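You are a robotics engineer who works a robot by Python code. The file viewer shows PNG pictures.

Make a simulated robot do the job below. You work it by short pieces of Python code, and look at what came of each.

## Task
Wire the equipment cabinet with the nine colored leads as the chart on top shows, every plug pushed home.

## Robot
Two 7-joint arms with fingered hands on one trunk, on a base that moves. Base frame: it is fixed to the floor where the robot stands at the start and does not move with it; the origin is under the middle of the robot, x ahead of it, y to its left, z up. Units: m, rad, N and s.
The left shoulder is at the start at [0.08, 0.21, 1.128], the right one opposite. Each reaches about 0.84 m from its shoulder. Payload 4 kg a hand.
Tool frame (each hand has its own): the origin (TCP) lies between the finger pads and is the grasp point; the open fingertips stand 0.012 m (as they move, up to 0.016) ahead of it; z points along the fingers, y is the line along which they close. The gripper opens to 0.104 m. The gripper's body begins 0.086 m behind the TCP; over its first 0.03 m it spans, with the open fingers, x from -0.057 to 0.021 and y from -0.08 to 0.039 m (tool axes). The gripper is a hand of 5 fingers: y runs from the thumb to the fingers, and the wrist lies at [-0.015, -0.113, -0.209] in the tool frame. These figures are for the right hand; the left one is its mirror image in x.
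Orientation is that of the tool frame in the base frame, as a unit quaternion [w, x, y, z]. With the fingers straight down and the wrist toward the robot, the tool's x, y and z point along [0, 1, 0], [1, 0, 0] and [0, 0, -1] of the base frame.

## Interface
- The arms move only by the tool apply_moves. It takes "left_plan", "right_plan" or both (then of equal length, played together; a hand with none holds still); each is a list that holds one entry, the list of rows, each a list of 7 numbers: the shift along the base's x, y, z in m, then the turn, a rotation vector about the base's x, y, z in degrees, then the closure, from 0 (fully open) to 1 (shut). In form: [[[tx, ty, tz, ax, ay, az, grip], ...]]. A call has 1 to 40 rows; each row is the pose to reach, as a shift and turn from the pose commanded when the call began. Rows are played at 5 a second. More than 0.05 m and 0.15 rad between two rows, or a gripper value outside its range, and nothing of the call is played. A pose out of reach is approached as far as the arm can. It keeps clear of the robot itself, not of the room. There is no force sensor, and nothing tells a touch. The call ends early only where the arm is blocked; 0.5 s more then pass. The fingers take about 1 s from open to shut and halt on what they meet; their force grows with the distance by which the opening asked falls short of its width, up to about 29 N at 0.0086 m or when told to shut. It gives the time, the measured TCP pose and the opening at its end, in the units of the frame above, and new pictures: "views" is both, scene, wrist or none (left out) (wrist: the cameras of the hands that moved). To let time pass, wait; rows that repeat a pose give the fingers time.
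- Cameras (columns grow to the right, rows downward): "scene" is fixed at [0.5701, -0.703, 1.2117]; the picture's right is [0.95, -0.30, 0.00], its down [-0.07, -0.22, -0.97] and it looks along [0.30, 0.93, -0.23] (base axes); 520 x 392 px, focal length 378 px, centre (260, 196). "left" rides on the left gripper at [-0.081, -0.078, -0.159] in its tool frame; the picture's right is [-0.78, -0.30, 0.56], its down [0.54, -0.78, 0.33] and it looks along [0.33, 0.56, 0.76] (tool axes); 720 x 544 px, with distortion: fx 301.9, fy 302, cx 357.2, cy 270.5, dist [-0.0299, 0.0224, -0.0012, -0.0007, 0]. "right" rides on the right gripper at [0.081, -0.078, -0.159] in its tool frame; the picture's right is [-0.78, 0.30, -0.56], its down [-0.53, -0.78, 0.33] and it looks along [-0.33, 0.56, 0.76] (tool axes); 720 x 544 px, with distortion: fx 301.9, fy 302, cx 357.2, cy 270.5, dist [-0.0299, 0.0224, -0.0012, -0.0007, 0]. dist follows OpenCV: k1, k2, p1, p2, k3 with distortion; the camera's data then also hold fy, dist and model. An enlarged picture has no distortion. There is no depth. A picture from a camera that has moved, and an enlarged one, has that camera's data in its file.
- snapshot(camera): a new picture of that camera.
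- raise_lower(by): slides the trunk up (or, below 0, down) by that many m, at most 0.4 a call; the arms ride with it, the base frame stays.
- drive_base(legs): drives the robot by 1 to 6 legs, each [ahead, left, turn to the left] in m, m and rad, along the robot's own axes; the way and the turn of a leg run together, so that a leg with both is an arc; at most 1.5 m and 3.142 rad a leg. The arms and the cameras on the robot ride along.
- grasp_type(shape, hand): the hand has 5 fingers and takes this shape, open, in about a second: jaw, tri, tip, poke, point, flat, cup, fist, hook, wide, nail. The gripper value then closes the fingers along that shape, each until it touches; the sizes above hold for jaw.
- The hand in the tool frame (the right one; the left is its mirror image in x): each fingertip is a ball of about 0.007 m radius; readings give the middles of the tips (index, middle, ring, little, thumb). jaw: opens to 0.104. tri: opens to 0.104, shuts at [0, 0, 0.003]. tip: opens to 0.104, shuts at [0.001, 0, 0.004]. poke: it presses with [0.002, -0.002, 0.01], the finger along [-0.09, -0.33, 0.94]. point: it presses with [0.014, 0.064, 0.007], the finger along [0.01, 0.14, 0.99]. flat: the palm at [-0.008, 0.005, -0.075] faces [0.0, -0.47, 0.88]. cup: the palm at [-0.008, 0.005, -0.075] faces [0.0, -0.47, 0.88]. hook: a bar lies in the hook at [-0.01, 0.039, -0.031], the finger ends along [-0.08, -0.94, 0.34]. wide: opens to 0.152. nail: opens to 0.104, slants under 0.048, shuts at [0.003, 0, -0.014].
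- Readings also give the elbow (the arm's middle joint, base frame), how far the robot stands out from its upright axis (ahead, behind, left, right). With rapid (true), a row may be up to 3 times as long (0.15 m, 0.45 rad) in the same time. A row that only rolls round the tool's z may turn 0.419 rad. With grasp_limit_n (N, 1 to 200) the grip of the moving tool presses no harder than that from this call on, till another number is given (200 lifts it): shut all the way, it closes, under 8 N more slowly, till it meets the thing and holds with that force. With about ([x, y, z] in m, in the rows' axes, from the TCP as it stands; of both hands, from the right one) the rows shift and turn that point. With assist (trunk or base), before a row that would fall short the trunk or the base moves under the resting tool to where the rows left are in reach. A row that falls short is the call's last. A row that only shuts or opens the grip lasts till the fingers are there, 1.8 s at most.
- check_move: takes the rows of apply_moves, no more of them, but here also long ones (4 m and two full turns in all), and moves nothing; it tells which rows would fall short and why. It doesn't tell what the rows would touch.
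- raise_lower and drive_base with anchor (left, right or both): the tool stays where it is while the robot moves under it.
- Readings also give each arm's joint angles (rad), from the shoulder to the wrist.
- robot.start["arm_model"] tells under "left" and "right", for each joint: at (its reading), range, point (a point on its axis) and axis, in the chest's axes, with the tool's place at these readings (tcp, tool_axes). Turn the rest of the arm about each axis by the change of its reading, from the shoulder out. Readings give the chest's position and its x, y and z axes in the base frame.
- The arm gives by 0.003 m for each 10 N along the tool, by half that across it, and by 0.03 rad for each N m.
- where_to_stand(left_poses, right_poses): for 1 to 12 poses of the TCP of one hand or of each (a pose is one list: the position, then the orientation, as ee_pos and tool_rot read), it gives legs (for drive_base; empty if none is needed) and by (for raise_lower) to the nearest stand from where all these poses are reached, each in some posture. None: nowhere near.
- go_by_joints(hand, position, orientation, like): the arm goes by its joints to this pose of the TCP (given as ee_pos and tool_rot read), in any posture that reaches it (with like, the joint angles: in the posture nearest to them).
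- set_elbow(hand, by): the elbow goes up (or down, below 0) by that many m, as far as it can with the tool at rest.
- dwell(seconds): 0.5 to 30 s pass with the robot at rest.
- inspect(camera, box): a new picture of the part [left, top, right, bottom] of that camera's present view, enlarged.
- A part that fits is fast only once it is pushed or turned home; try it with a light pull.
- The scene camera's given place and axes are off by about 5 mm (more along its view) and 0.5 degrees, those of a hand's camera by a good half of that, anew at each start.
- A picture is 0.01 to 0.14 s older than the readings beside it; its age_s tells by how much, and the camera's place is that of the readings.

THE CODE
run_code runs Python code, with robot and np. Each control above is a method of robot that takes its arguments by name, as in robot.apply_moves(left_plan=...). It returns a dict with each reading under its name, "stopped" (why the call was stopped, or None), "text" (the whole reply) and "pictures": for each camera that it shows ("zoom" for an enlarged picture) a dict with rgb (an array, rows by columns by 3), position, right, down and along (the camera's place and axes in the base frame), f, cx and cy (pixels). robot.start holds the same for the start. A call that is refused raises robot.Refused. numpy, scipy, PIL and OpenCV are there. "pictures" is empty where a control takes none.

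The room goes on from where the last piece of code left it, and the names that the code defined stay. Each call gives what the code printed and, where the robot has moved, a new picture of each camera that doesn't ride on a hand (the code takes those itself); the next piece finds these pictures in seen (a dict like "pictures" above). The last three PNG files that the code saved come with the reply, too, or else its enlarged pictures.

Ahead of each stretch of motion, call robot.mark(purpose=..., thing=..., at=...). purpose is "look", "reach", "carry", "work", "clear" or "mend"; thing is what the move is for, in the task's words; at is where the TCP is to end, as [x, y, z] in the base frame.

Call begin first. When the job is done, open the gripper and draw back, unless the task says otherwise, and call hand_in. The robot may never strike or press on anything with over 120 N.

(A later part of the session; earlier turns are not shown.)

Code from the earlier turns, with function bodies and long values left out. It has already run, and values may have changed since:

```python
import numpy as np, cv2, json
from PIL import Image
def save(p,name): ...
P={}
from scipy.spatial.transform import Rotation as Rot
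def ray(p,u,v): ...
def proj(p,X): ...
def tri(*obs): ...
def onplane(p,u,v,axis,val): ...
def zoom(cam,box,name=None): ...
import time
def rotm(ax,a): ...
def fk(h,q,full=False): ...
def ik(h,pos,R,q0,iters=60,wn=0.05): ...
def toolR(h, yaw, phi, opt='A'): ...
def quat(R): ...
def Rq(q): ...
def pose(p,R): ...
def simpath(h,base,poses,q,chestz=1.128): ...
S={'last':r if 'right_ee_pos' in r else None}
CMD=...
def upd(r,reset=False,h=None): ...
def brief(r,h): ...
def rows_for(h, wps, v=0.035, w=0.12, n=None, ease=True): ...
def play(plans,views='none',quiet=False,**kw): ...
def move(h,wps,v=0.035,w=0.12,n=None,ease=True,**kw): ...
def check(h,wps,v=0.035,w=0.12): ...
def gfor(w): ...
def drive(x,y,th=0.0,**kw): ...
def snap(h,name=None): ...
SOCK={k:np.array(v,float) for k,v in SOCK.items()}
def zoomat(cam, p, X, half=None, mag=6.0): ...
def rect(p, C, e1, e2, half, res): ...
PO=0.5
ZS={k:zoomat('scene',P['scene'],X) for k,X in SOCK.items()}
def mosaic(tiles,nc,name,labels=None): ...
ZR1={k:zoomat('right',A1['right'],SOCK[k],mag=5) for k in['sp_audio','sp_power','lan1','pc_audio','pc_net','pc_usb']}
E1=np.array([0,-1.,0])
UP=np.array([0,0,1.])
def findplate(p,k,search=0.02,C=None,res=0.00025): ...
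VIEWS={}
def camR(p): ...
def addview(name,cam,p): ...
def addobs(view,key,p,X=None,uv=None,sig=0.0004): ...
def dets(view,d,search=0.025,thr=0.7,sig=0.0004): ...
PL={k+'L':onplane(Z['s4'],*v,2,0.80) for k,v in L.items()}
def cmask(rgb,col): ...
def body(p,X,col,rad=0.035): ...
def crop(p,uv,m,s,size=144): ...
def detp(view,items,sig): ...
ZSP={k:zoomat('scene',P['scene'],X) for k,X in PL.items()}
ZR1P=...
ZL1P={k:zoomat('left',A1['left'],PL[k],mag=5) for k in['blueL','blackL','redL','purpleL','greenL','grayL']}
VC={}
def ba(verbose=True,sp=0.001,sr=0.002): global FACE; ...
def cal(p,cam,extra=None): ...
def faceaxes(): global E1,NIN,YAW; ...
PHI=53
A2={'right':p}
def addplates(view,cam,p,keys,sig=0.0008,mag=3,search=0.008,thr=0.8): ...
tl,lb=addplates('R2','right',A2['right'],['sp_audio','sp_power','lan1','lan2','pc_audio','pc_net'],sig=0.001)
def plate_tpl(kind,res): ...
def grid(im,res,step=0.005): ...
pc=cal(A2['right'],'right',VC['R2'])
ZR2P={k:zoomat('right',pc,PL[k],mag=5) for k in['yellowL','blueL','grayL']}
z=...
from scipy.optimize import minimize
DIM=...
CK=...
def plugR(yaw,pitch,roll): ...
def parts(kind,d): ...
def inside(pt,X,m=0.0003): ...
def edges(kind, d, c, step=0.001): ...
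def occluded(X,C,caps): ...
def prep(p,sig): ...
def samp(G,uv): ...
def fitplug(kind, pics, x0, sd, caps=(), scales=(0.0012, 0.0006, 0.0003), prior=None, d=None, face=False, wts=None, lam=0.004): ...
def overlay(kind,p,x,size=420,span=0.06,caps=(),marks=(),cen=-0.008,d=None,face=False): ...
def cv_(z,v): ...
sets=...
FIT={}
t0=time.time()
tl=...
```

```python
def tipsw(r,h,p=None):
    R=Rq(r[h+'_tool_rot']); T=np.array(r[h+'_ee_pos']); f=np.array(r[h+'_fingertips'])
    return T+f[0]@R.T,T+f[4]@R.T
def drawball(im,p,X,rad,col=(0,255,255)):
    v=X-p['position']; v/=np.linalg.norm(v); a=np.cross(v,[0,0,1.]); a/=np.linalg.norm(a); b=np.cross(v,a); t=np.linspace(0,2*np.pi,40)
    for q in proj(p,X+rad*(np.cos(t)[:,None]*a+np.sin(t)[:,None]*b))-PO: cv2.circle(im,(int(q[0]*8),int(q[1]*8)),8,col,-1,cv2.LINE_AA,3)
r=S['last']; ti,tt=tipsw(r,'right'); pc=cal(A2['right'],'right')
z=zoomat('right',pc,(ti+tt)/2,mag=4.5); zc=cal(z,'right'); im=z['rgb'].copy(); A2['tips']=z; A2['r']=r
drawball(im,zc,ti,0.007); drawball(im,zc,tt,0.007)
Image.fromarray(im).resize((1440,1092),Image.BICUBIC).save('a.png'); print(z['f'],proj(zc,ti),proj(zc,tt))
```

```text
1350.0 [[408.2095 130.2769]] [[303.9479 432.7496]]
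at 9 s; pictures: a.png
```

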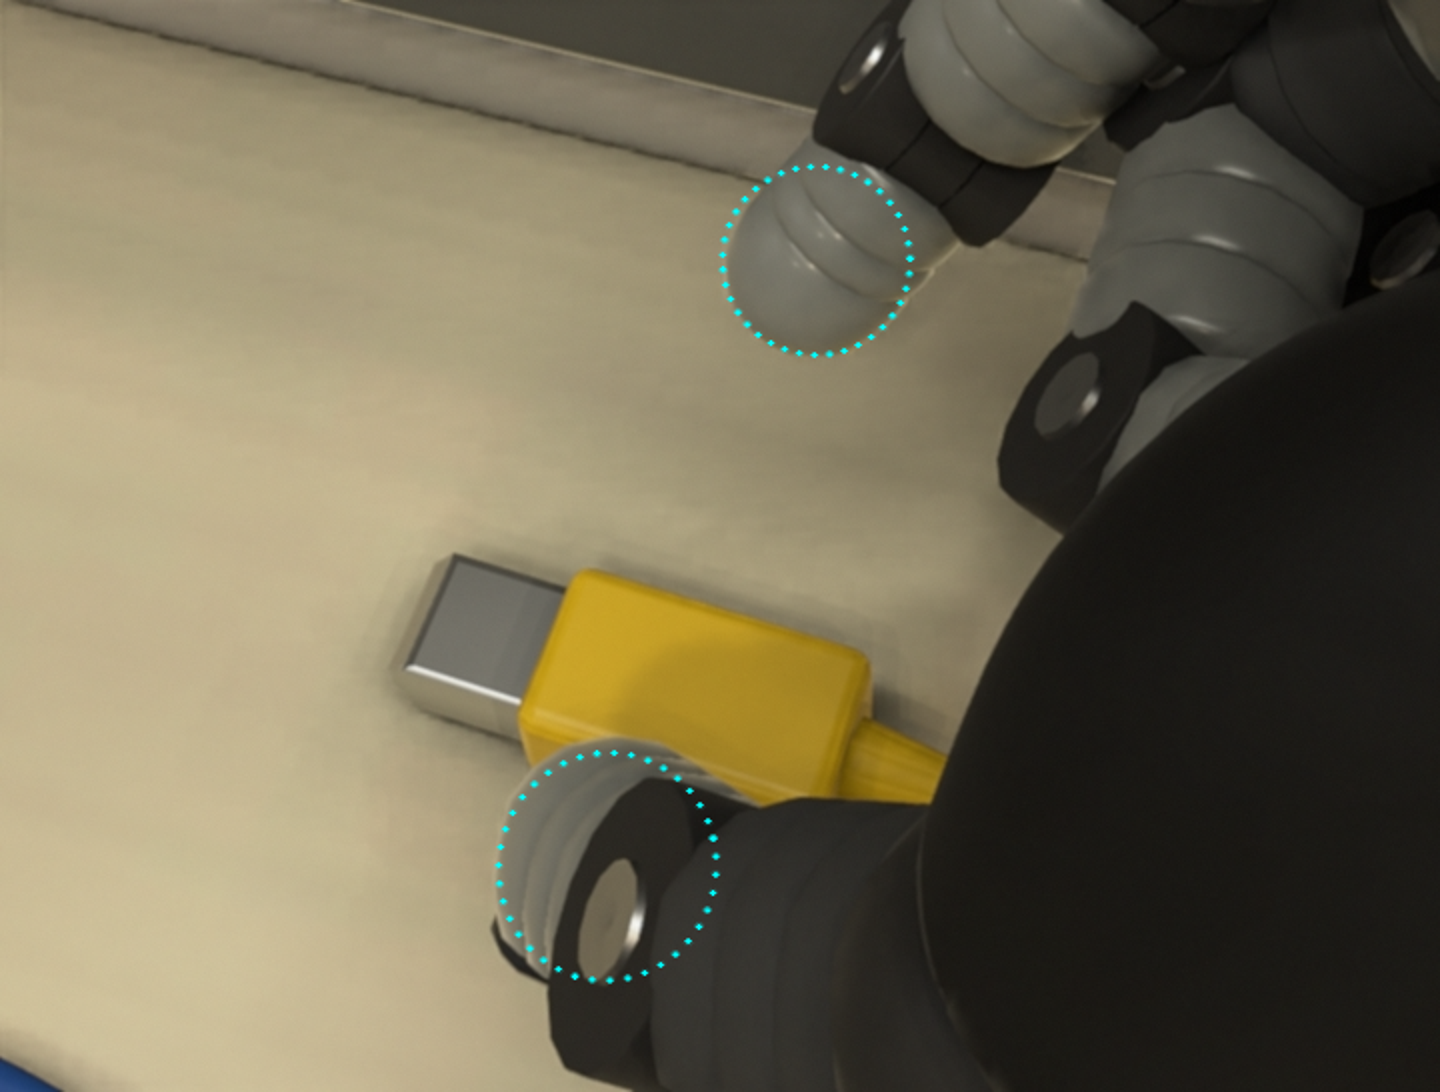

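```python
PINCH={'right':np.array([0.0005,0,0.0035]),'left':np.array([-0.0005,0,0.0035])}
def truepose(r,h,p,vc):
    # tool pose corrected by the picture's own pose correction vc (camera axes)
    Rc=camR(p); dR=Rc@Rot.from_rotvec(vc[3:]).as_matrix()@Rc.T; C=np.array(p['position'])
    return C+Rc@vc[:3]+dR@(np.array(r[h+'_ee_pos'])-C), dR@Rq(r[h+'_tool_rot'])
T,R=truepose(A2['r'],'right',A2['right'],VC['R2']); print(T,CMD['right']['p'])
CMD['right']['p']=T.copy()
x=FIT['yellowL']; Rg=toolR('right',90,PHI); G=x[:3]-0.015*plugR(*x[3:])[:,0]; G[2]=0.809; Tg=G-Rg@PINCH['right']
robot.mark(purpose='reach',thing='yellow lead, left plug',at=list(Tg))
r=move('right',[(Tg+[0,0,0.018],Rg,gfor(0.03)),(Tg,Rg,gfor(0.03))],v=0.015,views='wrist')
def both(h,X,magh=4.5,mags=6):
    p=snap(h); pc=cal(p,h); zh=zoomat(h,pc,X,mag=magh); zs=zoomat('scene',cal(P['scene'],'scene'),X,mag=mags); return p,zh,zs
p,zh,zs=both('right',G); ti,tt=tipsw(r,'right'); print(ti,tt)
ims=[]
for z,c in((zh,'right'),(zs,'scene')):
    zc=cal(z,c); im=z['rgb'].copy(); drawball(im,zc,ti,0.007); drawball(im,zc,tt,0.008); ims.append(im)
Image.fromarray(ims[0]).save('a.png'); Image.fromarray(ims[1]).resize((1040,784),Image.BICUBIC).save('b.png')
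```

```text
[0.9935 0.4384 0.8619] [0.992 0.438 0.86 ]
right t 10.2 stopped None pos [0.9997 0.4434 0.8124] pos-cmd mm [ 0.3 -0.6  0.9] rot deg [-0.08  0.05 -0.15] w 0.0302
   tips [0.0003, 0.0232, 0.0038] [0.0005, -0.0237, 0.0027] q [-0.374, 0.892, 0.84, 0.984, 0.143, -1.19, -0.206] elbow [0.6079, 0.4053, 0.9282] chest [0.3228, 0.5255, 1.1272]
   > right joints allow a turn about the tool's z of: [1.571, -1.047]
[1.0229 0.4459 0.8095] [0.976  0.4455 0.8106]
at 10 s; pictures: scene, a.png, b.png
```

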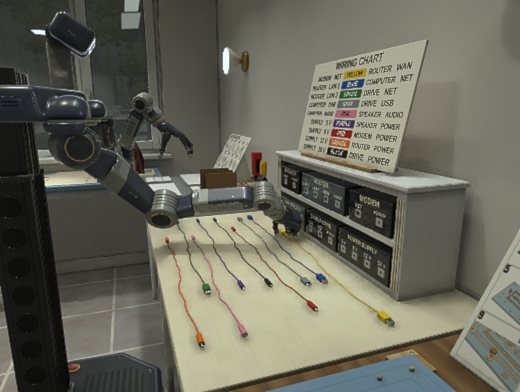

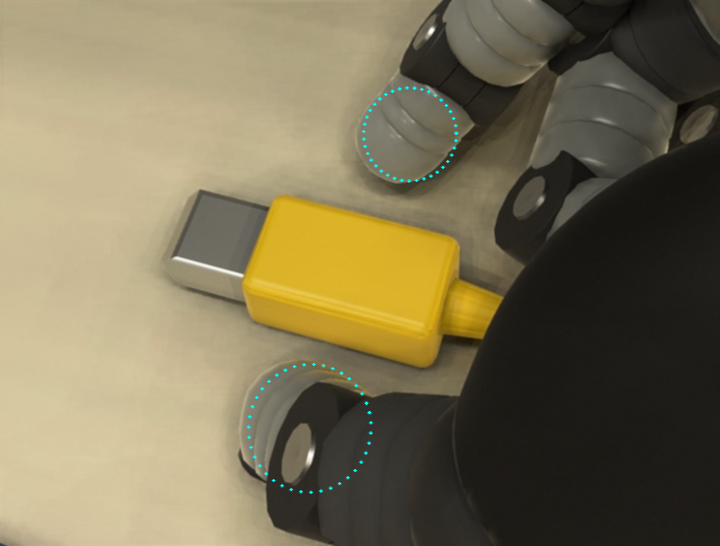

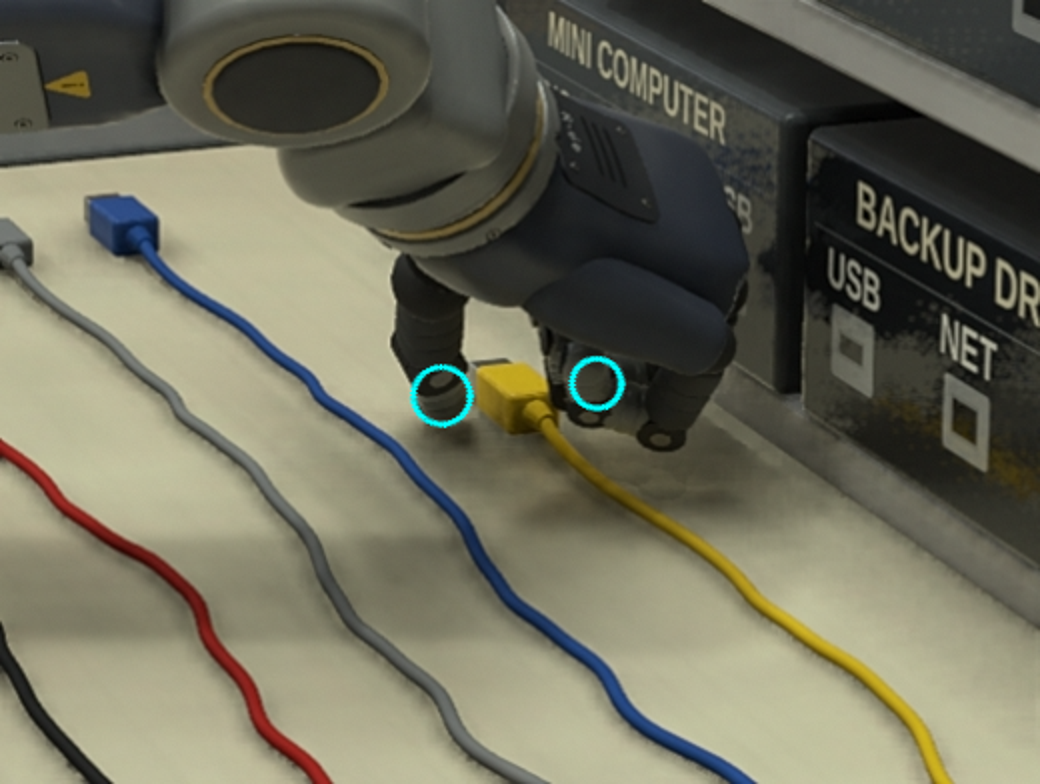

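```python
r=play({'right':[[0,0,-0.0015,0,0,0,gfor(0.024)],[0,0,-0.0015,0,0,0,1.0]]})
p,zh,zs=both('right',G); ti,tt=tipsw(r,'right'); print(ti,tt)
save(zh,'a.png'); Image.fromarray(zs['rgb']).resize((1040,784),Image.BICUBIC).save('b.png')
```

```text
right t 11.2 stopped None pos [0.9993 0.4448 0.8104] pos-cmd mm [-0.1  0.8  0.4] rot deg [-0.05  0.03 -0.08] w 0.0183
   tips [0.0007, 0.0121, 0.0019] [0.0024, -0.0119, 0.0013] q [-0.375, 0.89, 0.841, 0.983, 0.145, -1.185, -0.209] elbow [0.6053, 0.4071, 0.9266] chest [0.3229, 0.5258, 1.1271]
   > right joints allow a turn about the tool's z of: [1.571, -1.047]
[1.0114 0.4465 0.8093] [0.9874 0.4475 0.8108]
at 11 s; pictures: scene, a.png, b.png
```

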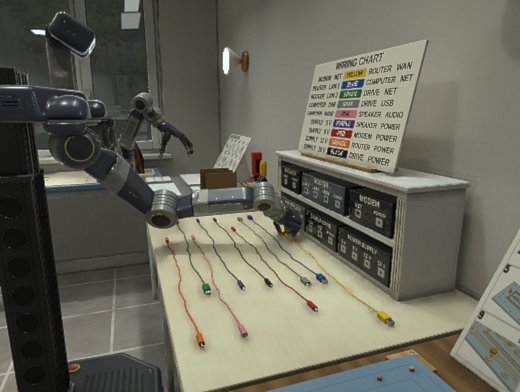

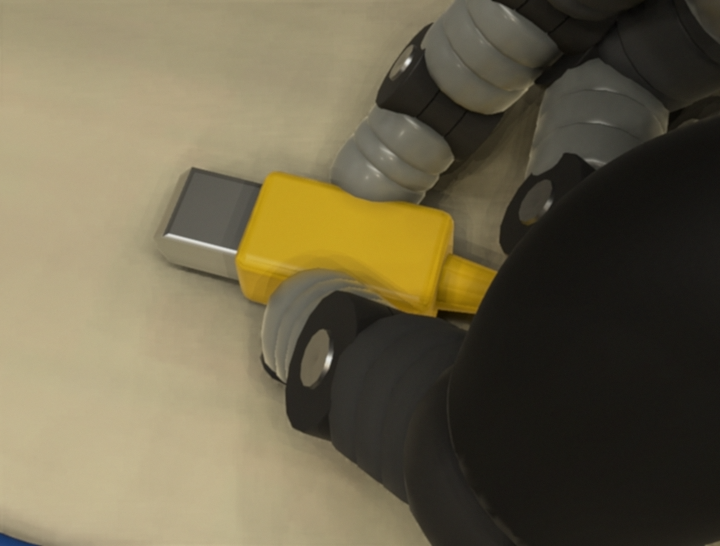

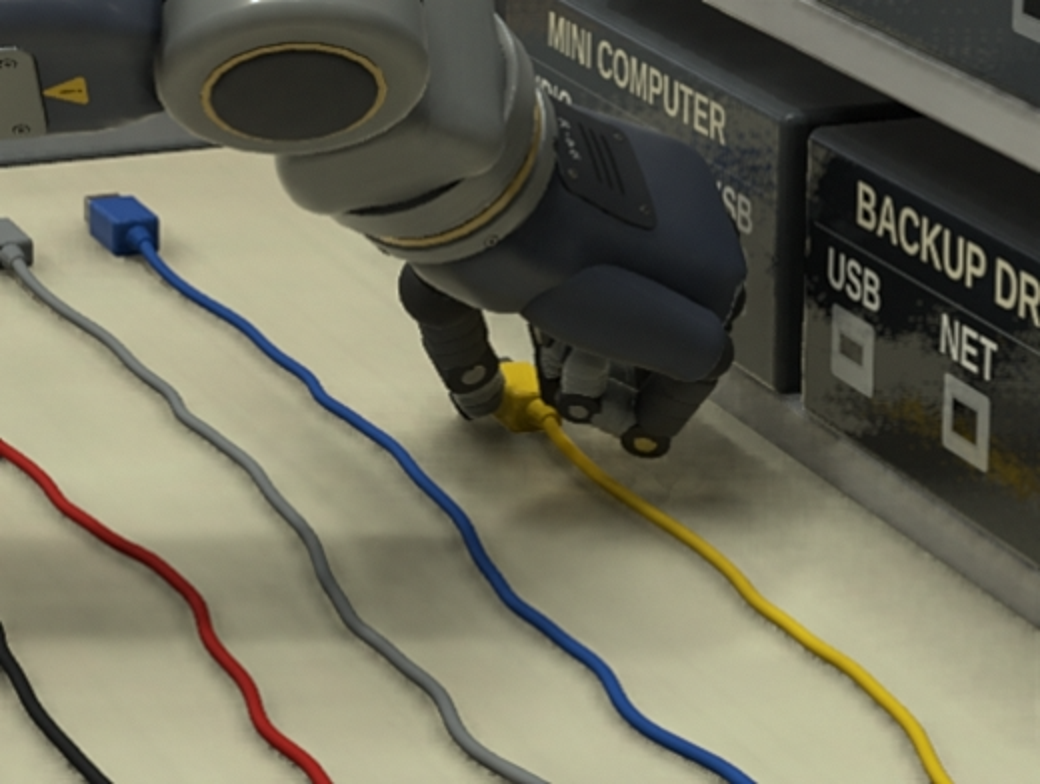

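```python
def capsules(r,h,off=np.zeros(3)):
    R=Rq(r[h+'_tool_rot']); T=np.array(r[h+'_ee_pos'])+off; f=np.array(r[h+'_fingertips'])
    i0,t0=f[0],f[4]
    return [(T+R@i0,T+R@(i0+[0,0.018,-0.024]),0.0082),(T+R@t0,T+R@(t0+[0,-0.016,-0.026]),0.0095)]
def xvec(p,R):
    e=Rot.from_matrix(R).as_euler('ZYX',degrees=True); return np.r_[p,e[0],-e[1],e[2]]
def inhand(r,h,x):
    R=Rq(r[h+'_tool_rot']); T=np.array(r[h+'_ee_pos']); return R.T@(x[:3]-T),R.T@plugR(*x[3:])
def fromhand(r,h,ih):
    R=Rq(r[h+'_tool_rot']); T=np.array(r[h+'_ee_pos']); return xvec(T+R@ih[0],R@ih[1])
caps=capsules(r,'right'); zc=cal(zh,'right')
x,sc=fitplug('net',[zc],FIT['yellowL']+[0,0,0.0005,0,0,0],[.003,.003,.0007,5,4,4],caps); print(x,sc)
IH=inhand(r,'right',x); print(IH)
Image.fromarray(overlay('net',zc,x,caps=caps)).save('a.png')
def socketpose(k,ih,gap,kind,phi=None,h='right'):
    # tool pose that puts the plug square to socket k, its tip gap in front of the face
    Rp=plugR(YAW,0,0); R=Rp@ih[1].T if phi is None else toolR(h,YAW,phi)
    a=R@ih[1][:,0]; tip=SOCK[k]-NIN*gap; return tip-a*DIM[kind]['l']-R@ih[0],R
Tp,Rp=socketpose('wan',IH,0.010,'net',phi=PHI); print(Tp)
T0=CMD['right']['p']
wps=[(T0+[-0.004,-0.003,0.03],toolR('right',90,PHI),1),(np.array([0.975,0.36,0.915]),toolR('right',48,PHI),1),(Tp-NIN*0.025,toolR('right',YAW+4,PHI),1),(Tp,Rp,1)]
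check('right',wps)
robot.mark(purpose='carry',thing='yellow lead plug to ROUTER WAN',at=list(Tp))
r=move('right',wps,v=0.03,views='wrist'); save(r['pictures']['right'],'b.png')
```

```text
[ 1.0021  0.4631  0.8063 90.5381 -1.2397  4.6923] 1.1137992865005333
(array([0.0122, 0.0028, 0.0143]), array([[ 0.786 ,  0.0418,  0.6169],
       [-0.0107, -0.9966,  0.0811],
       [ 0.6182, -0.0704, -0.7829]]))
[1.0225 0.2635 0.9643]
every row is in reach
right fingertips at the last pose, as now bent (base frame): [[1.023, 0.252, 0.962], [0.982, 0.266, 1.0], [0.964, 0.269, 0.997], [0.952, 0.269, 0.995], [1.023, 0.276, 0.963]]
right t 15.3 stopped None pos [1.0214 0.2646 0.9636] pos-cmd mm [-1.1  1.1 -0.7] rot deg [-0.25 -0.24  0.14] w 0.0157
   tips [0.0015, 0.0122, 0.0036] [0.0015, -0.0124, 0.0032] q [-0.52, 1.117, 0.766, 1.157, -1.223, -1.241, 1.457] elbow [0.6222, 0.4521, 0.9841] chest [0.324, 0.526, 1.1299]
   > right joints allow a turn about the tool's z of: [1.571, -4.363]
at 15 s; pictures: scene, a.png, b.png
```

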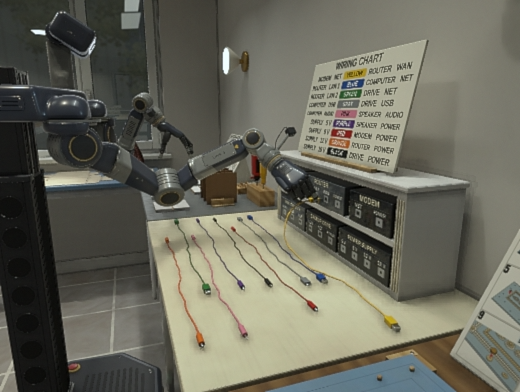

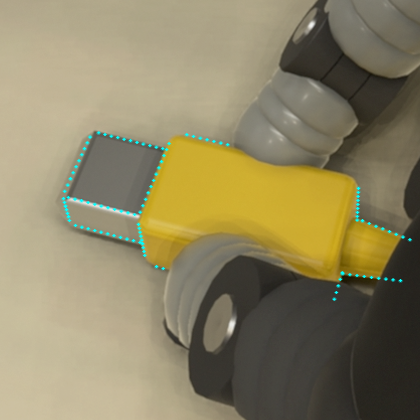

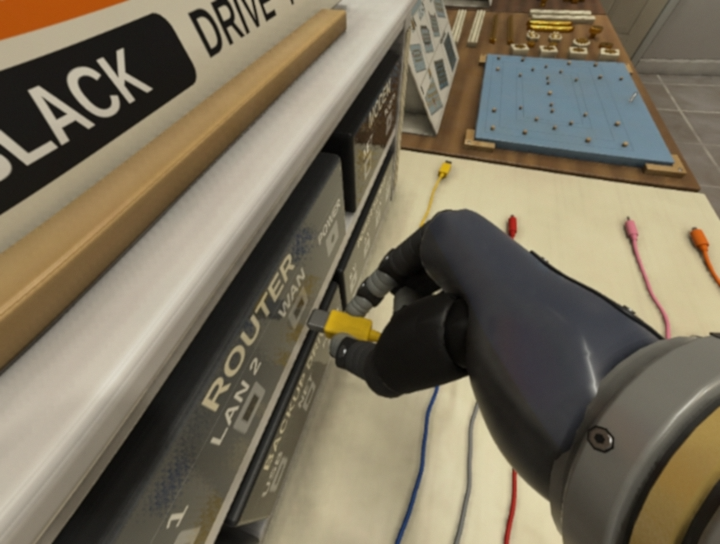

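```python
SC=cal(P['scene'],'scene')
def shiftcam(zc,Xseen,X):
    # slide the camera across its view so that the point seen at Xseen becomes X
    v=Xseen-zc['position']; v/=np.linalg.norm(v); d=X-Xseen; d-=v*(d@v); q=dict(zc); q['position']=zc['position']+d; return q,d
def measure(h,k,kind,ih,name='a.png',sd=(.003,.003,.003,4,6,5),useplate=True,scales=(0.0012,0.0006,0.0003),extra=()):
    r=S['last']; x0=fromhand(r,h,ih); C=(x0[:3]+SOCK[k])/2-0.004*NIN
    p=snap(h); zh=cal(zoomat(h,cal(p,h),C,mag=4.0),h); zs=cal(zoomat('scene',SC,C,mag=6),'scene')
    off=np.zeros(3); tl=[]
    if useplate:
        X,sc=findplate(zh,k,0.008); pl=rect(zh,X,E1,UP,0.021,0.0001)[:420,:420]
        if sc>0.6: zh,off=shiftcam(zh,X,SOCK[k])
        print('plate score %.2f cam shift mm'%sc,(off*1e3).round(1))
    else:
        off=S.get('off',off); zh=dict(zh); zh['position']=zh['position']+off
    S['off']=off; x0[:3]+=off; caps=capsules(r,h,off)
    x,sc=fitplug(kind,[zh,zs],x0,sd,caps,face=True,scales=scales)
    R=plugR(*x[3:]); tip=x[:3]+R[:,0]*DIM[kind]['l']; d=tip-SOCK[k]
    print('fit %.2f'%sc,'tip-socket mm: in %.1f right %.1f up %.1f'%(d@NIN*1e3,d@E1*1e3,d[2]*1e3),'| shoulder in %.1f'%((x[:3]-SOCK[k])@NIN*1e3),'| yaw %.1f pitch %.1f roll %.1f'%(x[3]-YAW,x[4],x[5]),'| vs expected mm',((x[:3]-x0[:3])*1e3).round(1))
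    marks=[SOCK[k]]
    tl=[overlay(kind,z,x,size=520,span=0.07,caps=caps,marks=marks,cen=0.0,face=True) for z in(zh,zs)]
    mosaic(tl,2,name); xx=x.copy(); xx[:3]-=off
    S['m']=dict(x=x,d=d,ih=inhand(r,h,xx),zh=zh,zs=zs,caps=caps,p=p); return S['m']
m=measure('right','wan','net',IH); print(m['ih'])
```

```text
plate score 0.87 cam shift mm [ 1.4  2.  -0.3]
fit 1.85 tip-socket mm: in -10.2 right -4.4 up -1.8 | shoulder in -22.2 | yaw -0.1 pitch -0.3 roll 0.7 | vs expected mm [-0.7  1.4 -1. ]
(array([0.0111, 0.0013, 0.0147]), array([[ 0.7929,  0.0127,  0.6092],
       [ 0.0034, -0.9999,  0.0164],
       [ 0.6094, -0.011 , -0.7928]]))
at 16 s; pictures: a.png
```

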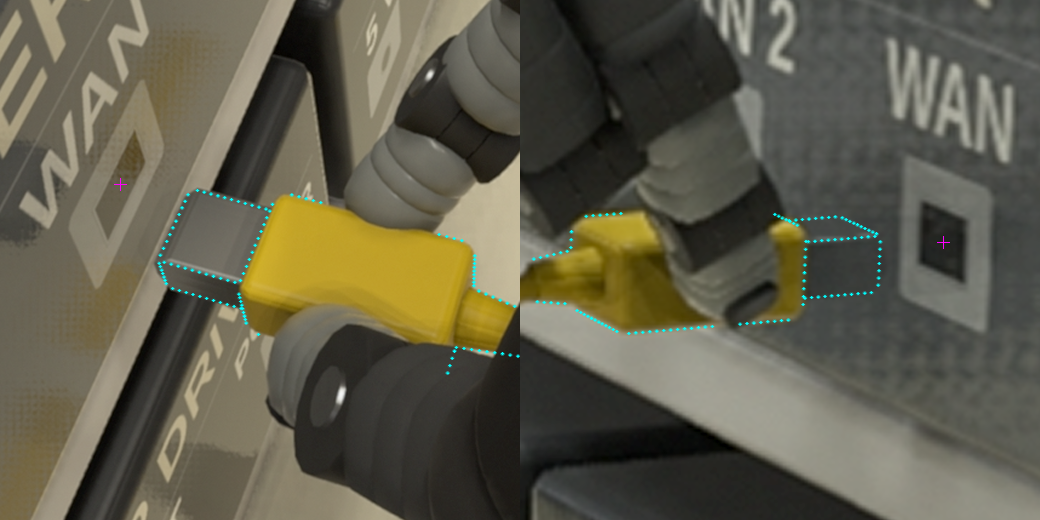

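```python
def shift(h,steps,g=None,**kw):
    g=CMD[h]['g'] if g is None else g
    return play({h:[[float(s[0]),float(s[1]),float(s[2]),0,0,0,g] for s in steps]},**kw)
d=m['d']; lat=-(d-NIN*(d@NIN)); fw=-(d@NIN)-0.0025
robot.mark(purpose='work',thing='yellow lead plug into ROUTER WAN',at=list(CMD['right']['p']+lat+NIN*0.022))
r=shift('right',[lat*0.7+NIN*fw*0.5,lat+NIN*fw])
m=measure('right','wan','net',m['ih'])
```

```text
right t 16.5 stopped None pos [1.0299 0.2595 0.9657] pos-cmd mm [-0.5  0.1 -0.4] rot deg [-0.14 -0.2   0.17] w 0.0157
   tips [0.0015, 0.0122, 0.0036] [0.0015, -0.0124, 0.0032] q [-0.496, 1.134, 0.763, 1.119, -1.223, -1.23, 1.464] elbow [0.6261, 0.4485, 0.9869] chest [0.324, 0.526, 1.1299]
   > right joints allow a turn about the tool's z of: [1.571, -4.014]
plate score 0.38 cam shift mm [0. 0. 0.]
fit 1.84 tip-socket mm: in -4.7 right 4.3 up 0.4 | shoulder in -16.7 | yaw -0.7 pitch -0.3 roll 0.8 | vs expected mm [-1.2 -1.3 -0.2]
at 17 s; pictures: scene, a.png
```

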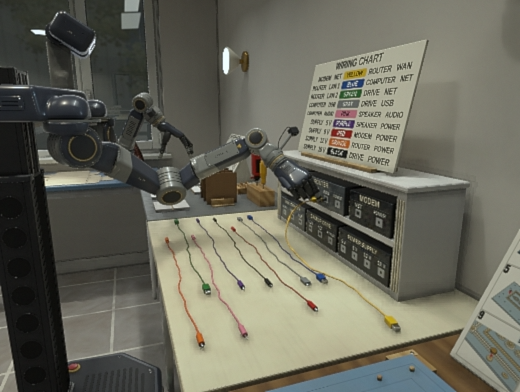

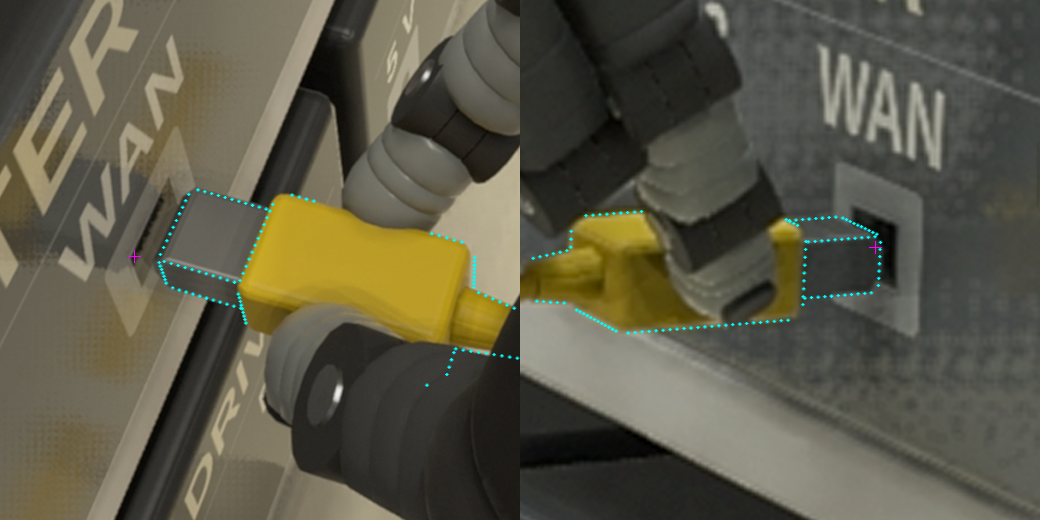

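```python
RES=0.00025; TH=(0.027,0.021); TOFF=0.009
def feat(im,s1=1.6,s2=10):
    g=np.log(im.astype(np.float32).mean(2)+25); return cv2.GaussianBlur(g,(0,0),s1)-cv2.GaussianBlur(g,(0,0),s2)
def mktex():
    global TEX
    TEX={}
    for k in SOCK:
        zc=cal(ZS[k],'scene'); X,sc=findplate(zc,k,0.004); TEX[k]=rect(zc,X+UP*TOFF,E1,UP,TH,RES)
mktex()
def coverage(p,C,half,x,kind,caps,grow=0.0025):
    a=np.arange(-round(half[0]/RES),round(half[0]/RES)+1,4)*RES; b=np.arange(-round(half[1]/RES),round(half[1]/RES)+1,4)*RES
    A,B=np.meshgrid(a,-b); X=(C+A[...,None]*E1+B[...,None]*UP).reshape(-1,3); R=plugR(*x[3:]); d=DIM[kind]
    cp=[(a_,b_,r_+grow) for a_,b_,r_ in caps]+[(x[:3]-R[:,0]*0.035,x[:3]-R[:,0]*0.006,d['W']*0.62+grow),(x[:3],x[:3]+R[:,0]*(d['l']-d['w']*0.3),d['w']*0.55+grow)]
    m=occluded(X,p['position'],cp).reshape(A.shape).astype(np.uint8)
    return cv2.resize(m,(2*round(half[0]/RES)+1,2*round(half[1]/RES)+1),interpolation=cv2.INTER_NEAREST)>0
def register(p,k,x=None,kind=None,caps=(),search=(0.008,0.022)):
    C=SOCK[k]+UP*TOFF; half=(TH[0]+search[0],TH[1]+search[1]); im=rect(p,C,E1,UP,half,RES); F=feat(im); T=feat(TEX[k])
    M=(im.sum(2)>0).astype(np.float32); M=cv2.erode(M,np.ones((15,15)))
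    if x is not None: M*=~coverage(p,C,half,x,kind,caps)
    F=np.clip(F,-0.3,0.3)*M; T=np.clip(T,-0.3,0.3); T-=T.mean(); one=np.ones_like(T); cc=lambda a,b:cv2.matchTemplate(a,b,cv2.TM_CCORR)
    m=cc(F,T)/np.sqrt(cc(F*F,one)*cc(M,T*T)+1e-6); j,i=np.unravel_index(m.argmax(),m.shape); di=dj=0
    if 0<i<m.shape[1]-1 and 0<j<m.shape[0]-1:
        di=0.5*(m[j,i-1]-m[j,i+1])/(m[j,i-1]-2*m[j,i]+m[j,i+1]); dj=0.5*(m[j-1,i]-m[j+1,i])/(m[j-1,i]-2*m[j,i]+m[j+1,i])
    return SOCK[k]+E1*(i+di-(m.shape[1]-1)/2)*RES-UP*(j+dj-(m.shape[0]-1)/2)*RES,float(m[j,i])
def measure(h,k,kind,ih,name='a.png',sd=(.003,.003,.003,4,6,5),scales=(0.0012,0.0006,0.0003),wts=None,quiet=False):
    r=S['last']; x0=fromhand(r,h,ih); C=(x0[:3]+SOCK[k])/2-0.002*NIN
    p=snap(h); zh=cal(zoomat(h,cal(p,h),C,mag=4.0),h); zs=cal(zoomat('scene',SC,C,mag=6),'scene'); zh0=zh
    X,sr=register(zh,k,x0,kind,capsules(r,h))
    if sr>0.4: zh,off=shiftcam(zh,X,SOCK[k])
    else: off=S.get('off',np.zeros(3)); zh=dict(zh); zh['position']=zh['position']+off; print('REGISTRATION FAILED')
    S['off']=off; x0[:3]+=off; caps=capsules(r,h,off)
    x,sc=fitplug(kind,[zh,zs],x0,sd,caps,face=True,scales=scales,wts=wts)
    R=plugR(*x[3:]); tip=x[:3]+R[:,0]*DIM[kind]['l']; d=tip-SOCK[k]
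    print('reg %.2f shift'%sr,(off*1e3).round(1),'fit %.2f'%sc,'tip-socket mm: in %.1f right %.1f up %.1f'%(d@NIN*1e3,d@E1*1e3,d[2]*1e3),'| shoulder in %.1f'%((x[:3]-SOCK[k])@NIN*1e3),'| yaw %.1f pitch %.1f roll %.1f'%(x[3]-YAW,x[4],x[5]),'| vs expected',((x[:3]-x0[:3])*1e3).round(1))
    marks=[SOCK[k]+E1*a*0.012+UP*b*0.01 for a,b in((0,0),(1,1),(1,-1),(-1,1),(-1,-1))]
    tl=[overlay(kind,z,x,size=520,span=0.07,caps=caps,marks=marks,cen=0.0,face=True) for z in(zh,zs)]
    if name: mosaic(tl,2,name)
    xx=x.copy(); xx[:3]-=off
    S['m']=dict(x=x,d=d,ih=inhand(r,h,xx),zh=zh,zs=zs,caps=caps,p=p,tl=tl,reg=sr,sc=sc,X=X,zh0=zh0); return S['m']
IH=(np.array([0.0111,0.0013,0.0147]),m['ih'][1])
m=measure('right','wan','net',IH)
mosaic([TEX['wan'],rect(m['zh'],SOCK['wan']+UP*TOFF,E1,UP,TH,RES)],2,'b.png')
```

```text
reg 0.86 shift [ 1.1  3.6 -1.1] fit 1.90 tip-socket mm: in -3.2 right 0.6 up -0.4 | shoulder in -15.2 | yaw -0.5 pitch -0.0 roll 1.5 | vs expected [-0.9 -1.3  0. ]
at 17 s; pictures: a.png, b.png
```

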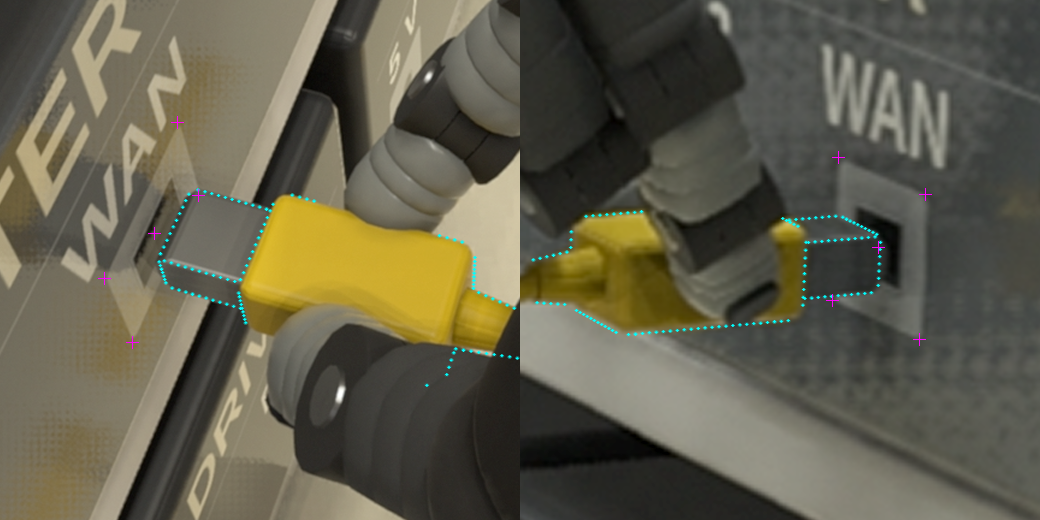

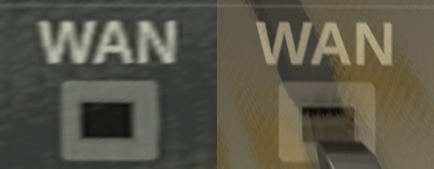

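```python
d=m['d']; lat=-(d-NIN*(d@NIN))
r=shift('right',[lat+NIN*0.002,lat+NIN*0.005,lat+NIN*0.008])
m=measure('right','wan','net',m['ih']); print(m['ih'][0])
```

```text
right t 17.7 stopped None pos [1.0344 0.2573 0.965 ] pos-cmd mm [-4.  -3.1 -1.5] rot deg [-0.22 -0.09  0.03] w 0.0164
   tips [0.0044, 0.0131, 0.0036] [-0.0013, -0.0109, 0.0009] q [-0.478, 1.148, 0.756, 1.079, -1.232, -1.225, 1.485] elbow [0.6289, 0.4452, 0.9939] chest [0.3223, 0.5243, 1.1283]
   > right joints allow a turn about the tool's z of: [1.222, -3.84]
reg 0.78 shift [ 0.6  2.2 -0.7] fit 1.67 tip-socket mm: in 0.5 right -0.4 up 0.8 | shoulder in -11.3 | yaw 12.2 pitch 0.8 roll -3.6 | vs expected [-0.   2.2  1.3]
[0.0112 0.0003 0.013 ]
at 18 s; pictures: scene, a.png
```

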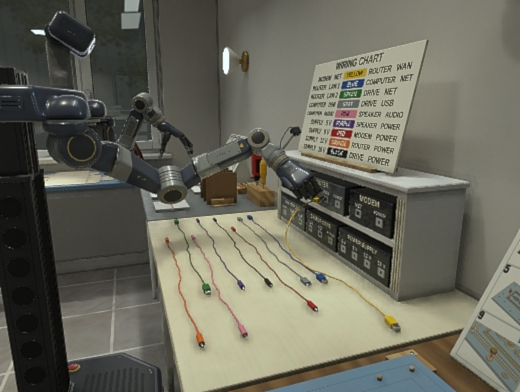

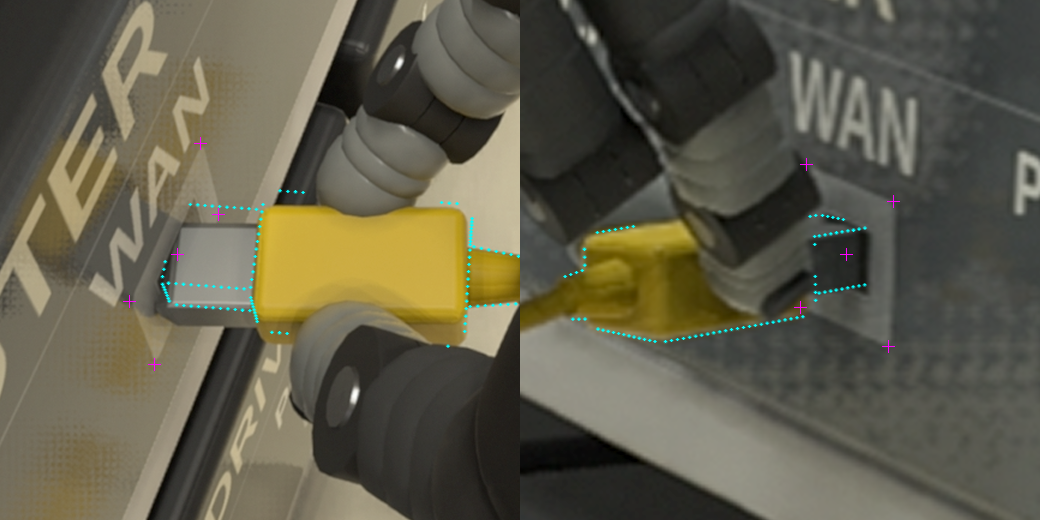

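```python
x0=m['x'].copy(); x0[:3]+=-E1*0.0015; x0[3]=YAW+16; x0[5]=0
x,sc=fitplug('net',[m['zh'],m['zs']],x0,[.003,.003,.003,5,5,5],m['caps'],face=False,scales=(0.0006,0.0003))
R=plugR(*x[3:]); tip=x[:3]+R[:,0]*0.012; d=tip-SOCK['wan']; print(x,sc,d@NIN*1e3,d@E1*1e3,d[2]*1e3)
marks=[SOCK['wan']+E1*a*0.012+UP*b*0.01 for a,b in((0,0),(1,1),(1,-1),(-1,1),(-1,-1))]
mosaic([overlay('net',z,x,size=700,span=0.05,caps=m['caps'],marks=marks,cen=0.004) for z in(m['zh'],m['zs'])],2,'a.png')
p=m['p']; z=zoomat('right',cal(p,'right'),SOCK['wan'],mag=8); save(z,'b.png')
```

```text
[ 1.0515  0.2617  0.9599 17.8551 -0.6429 -4.2173] 1.8997872125527837 0.0688042124286894 -2.8248393209776923 -0.3249150577347981
at 18 s; pictures: a.png, b.png
```

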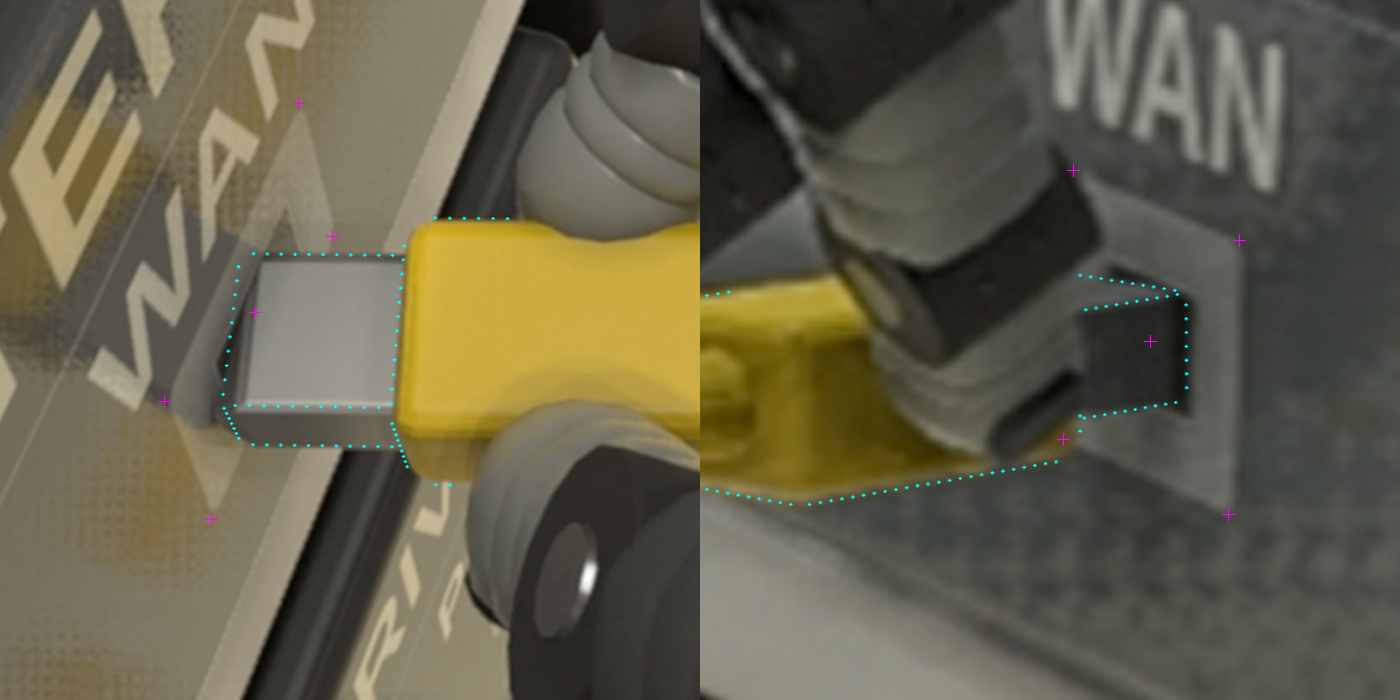

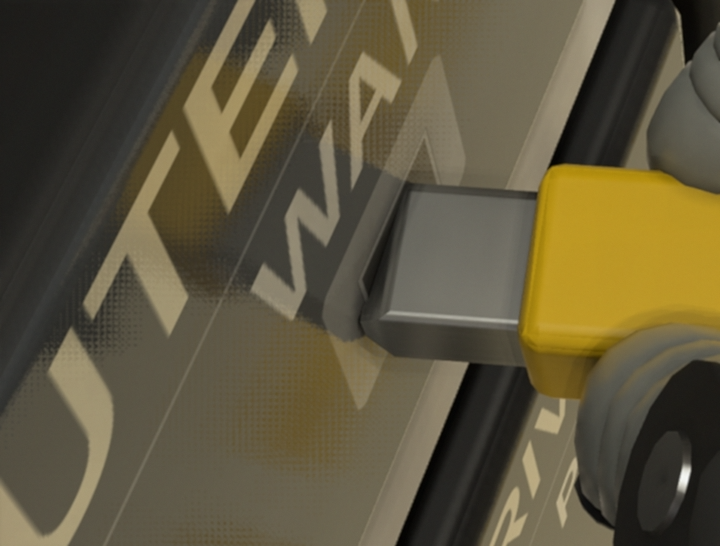

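```python
robot.mark(purpose='mend',thing='yellow lead plug at ROUTER WAN',at=list(CMD['right']['p']-NIN*0.007))
r=shift('right',[-NIN*0.004,-NIN*0.007])
m=measure('right','wan','net',IH,sd=(.003,.003,.003,10,6,5),scales=(0.002,0.0012,0.0006,0.0003)); print(m['ih'][0])
```

```text
right t 18.9 stopped None pos [1.0281 0.2601 0.9646] pos-cmd mm [-3.3  0.  -1.9] rot deg [-0.33  0.01 -0.01] w 0.0171
   tips [0.0087, 0.0119, 0.0029] [0.0042, -0.0119, 0.0018] q [-0.492, 1.136, 0.757, 1.108, -1.229, -1.236, 1.475] elbow [0.6307, 0.4474, 0.9879] chest [0.3236, 0.5261, 1.1284]
   > right joints allow a turn about the tool's z of: [1.571, -4.014]
reg 0.78 shift [ 1.1  2.1 -0.5] fit 1.85 tip-socket mm: in -0.3 right -1.3 up 2.3 | shoulder in -12.3 | yaw 5.9 pitch 1.9 roll -2.0 | vs expected [3.8 0.5 2.9]
[0.0158 0.001  0.0147]
at 19 s; pictures: scene, a.png
```

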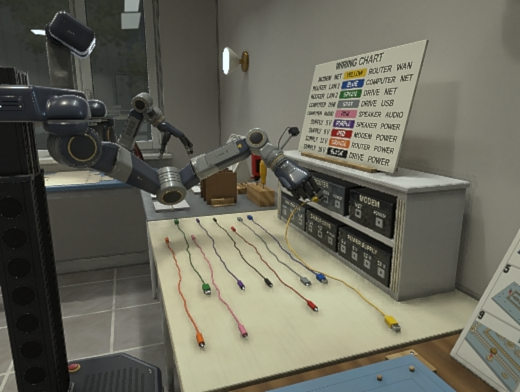

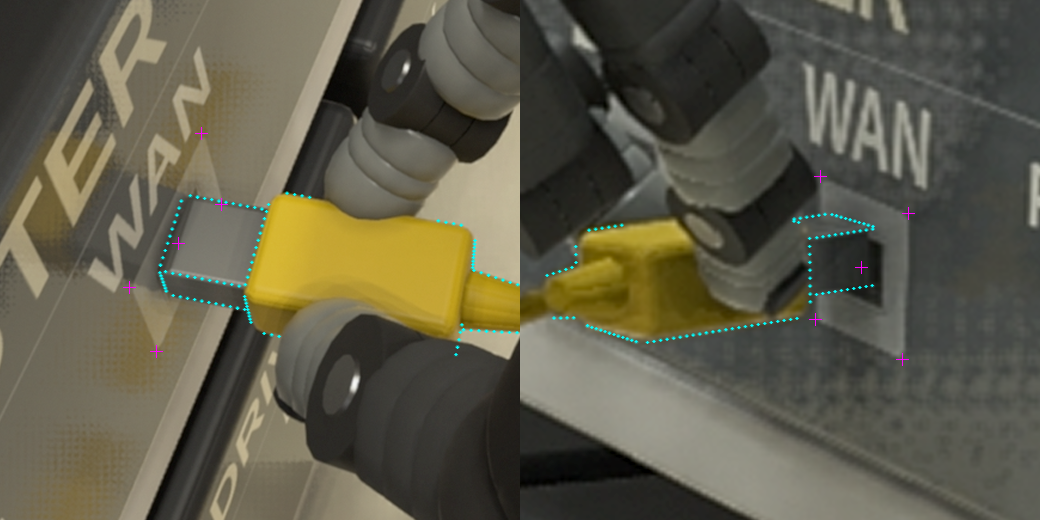

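```python
r=robot.dwell(seconds=1.0); upd(r); brief(r,'right'); print(r['right_fingertips'])
m=measure('right','wan','net',m['ih'],sd=(.003,.003,.003,10,6,5)); print(m['ih'][0])
save(m['p'],'b.png')
```

```text
right t 20.8 stopped None pos [1.0291 0.2614 0.9653] pos-cmd mm [-2.3  1.3 -1.2] rot deg [-0.47  0.01  0.07] w 0.0157
   tips [0.0016, 0.0122, 0.0034] [0.0028, -0.0129, 0.0016] q [-0.492, 1.136, 0.756, 1.108, -1.227, -1.234, 1.475] elbow [0.6307, 0.4474, 0.9879] chest [0.3236, 0.5262, 1.1284]
[[0.0016, 0.0122, 0.0034], [-0.0074, -0.0019, -0.0593], [-0.025, -0.004, -0.0661], [-0.0371, -0.005, -0.0715], [0.0028, -0.0129, 0.0016]]
reg 0.85 shift [ 1.1  2.2 -0.5] fit 1.81 tip-socket mm: in -1.8 right 1.0 up 0.5 | shoulder in -13.8 | yaw -4.2 pitch 1.5 roll 1.9 | vs expected [-2.6 -1.7 -2.4]
[0.0123 0.0026 0.015 ]
at 21 s; pictures: scene, a.png, b.png
```

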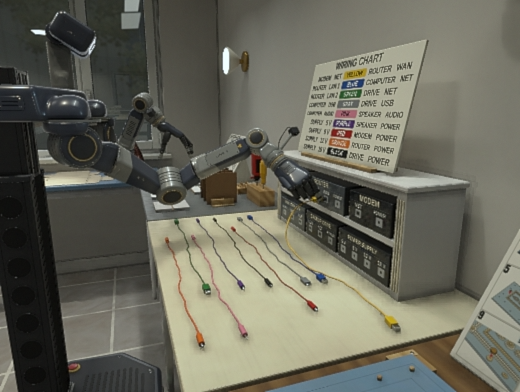

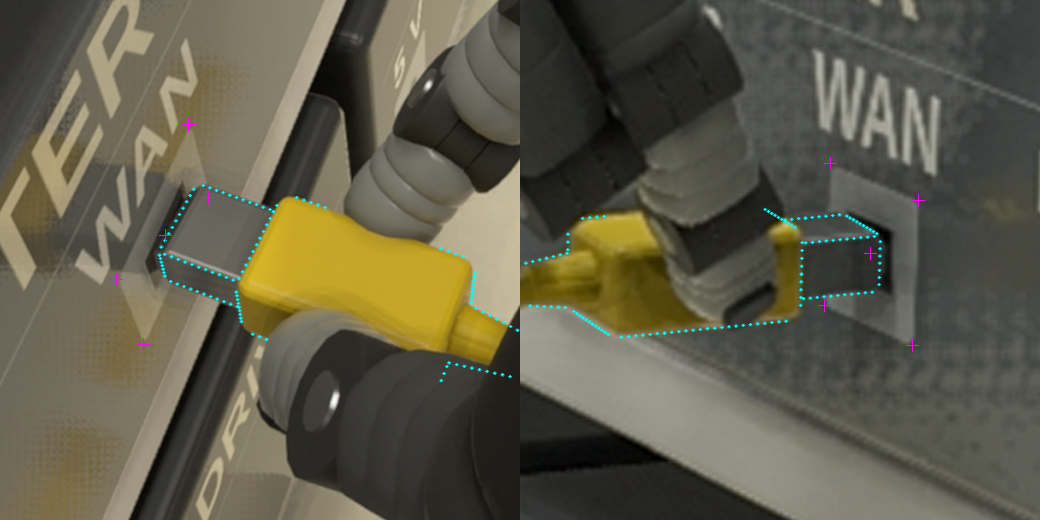

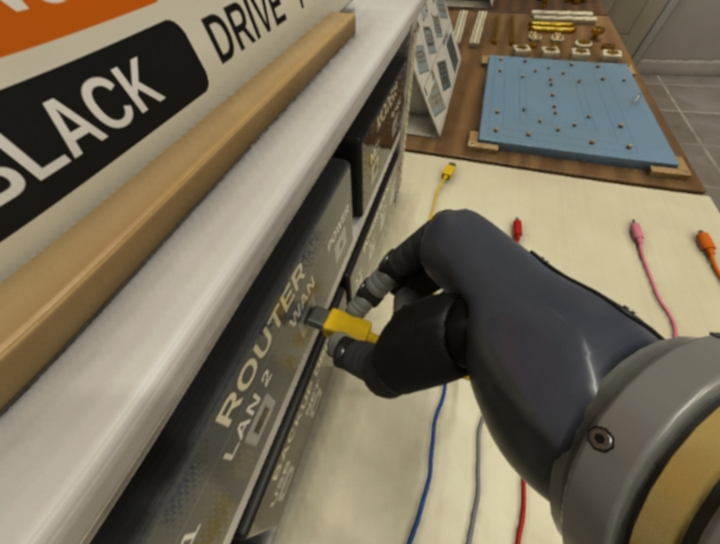

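```python
pc=cal(m['p'],'right'); pc['position']=pc['position']+S['off']
z=zoomat('right',pc,SOCK['lan2'],mag=8); save(z,'a.png')
zc=cal(z,'right'); zc['position']=zc['position']+S['off']
X,sc=findplate(zc,'lan2',0.008); print(X-SOCK['lan2'],sc)
t1=rect(zc,X,E1,UP,0.016,0.00005)
t2=rect(cv_(ZR1['lan1'],'R1'),SOCK['lan1'],E1,UP,0.016,0.00005)
f=lambda t:np.clip((t.astype(float)-20)*2,0,255).astype(np.uint8)
mosaic([grid(f(t1),0.00005,0.002),grid(f(t2),0.00005,0.002)],2,'b.png')
z=zoomat('right',pc,SOCK['wan']-NIN*0.005,mag=10); save(z,'c.png')
```

```text
[ 0.     -0.0002 -0.0008] 0.89089035987854
at 21 s; pictures: a.png, b.png, c.png
```

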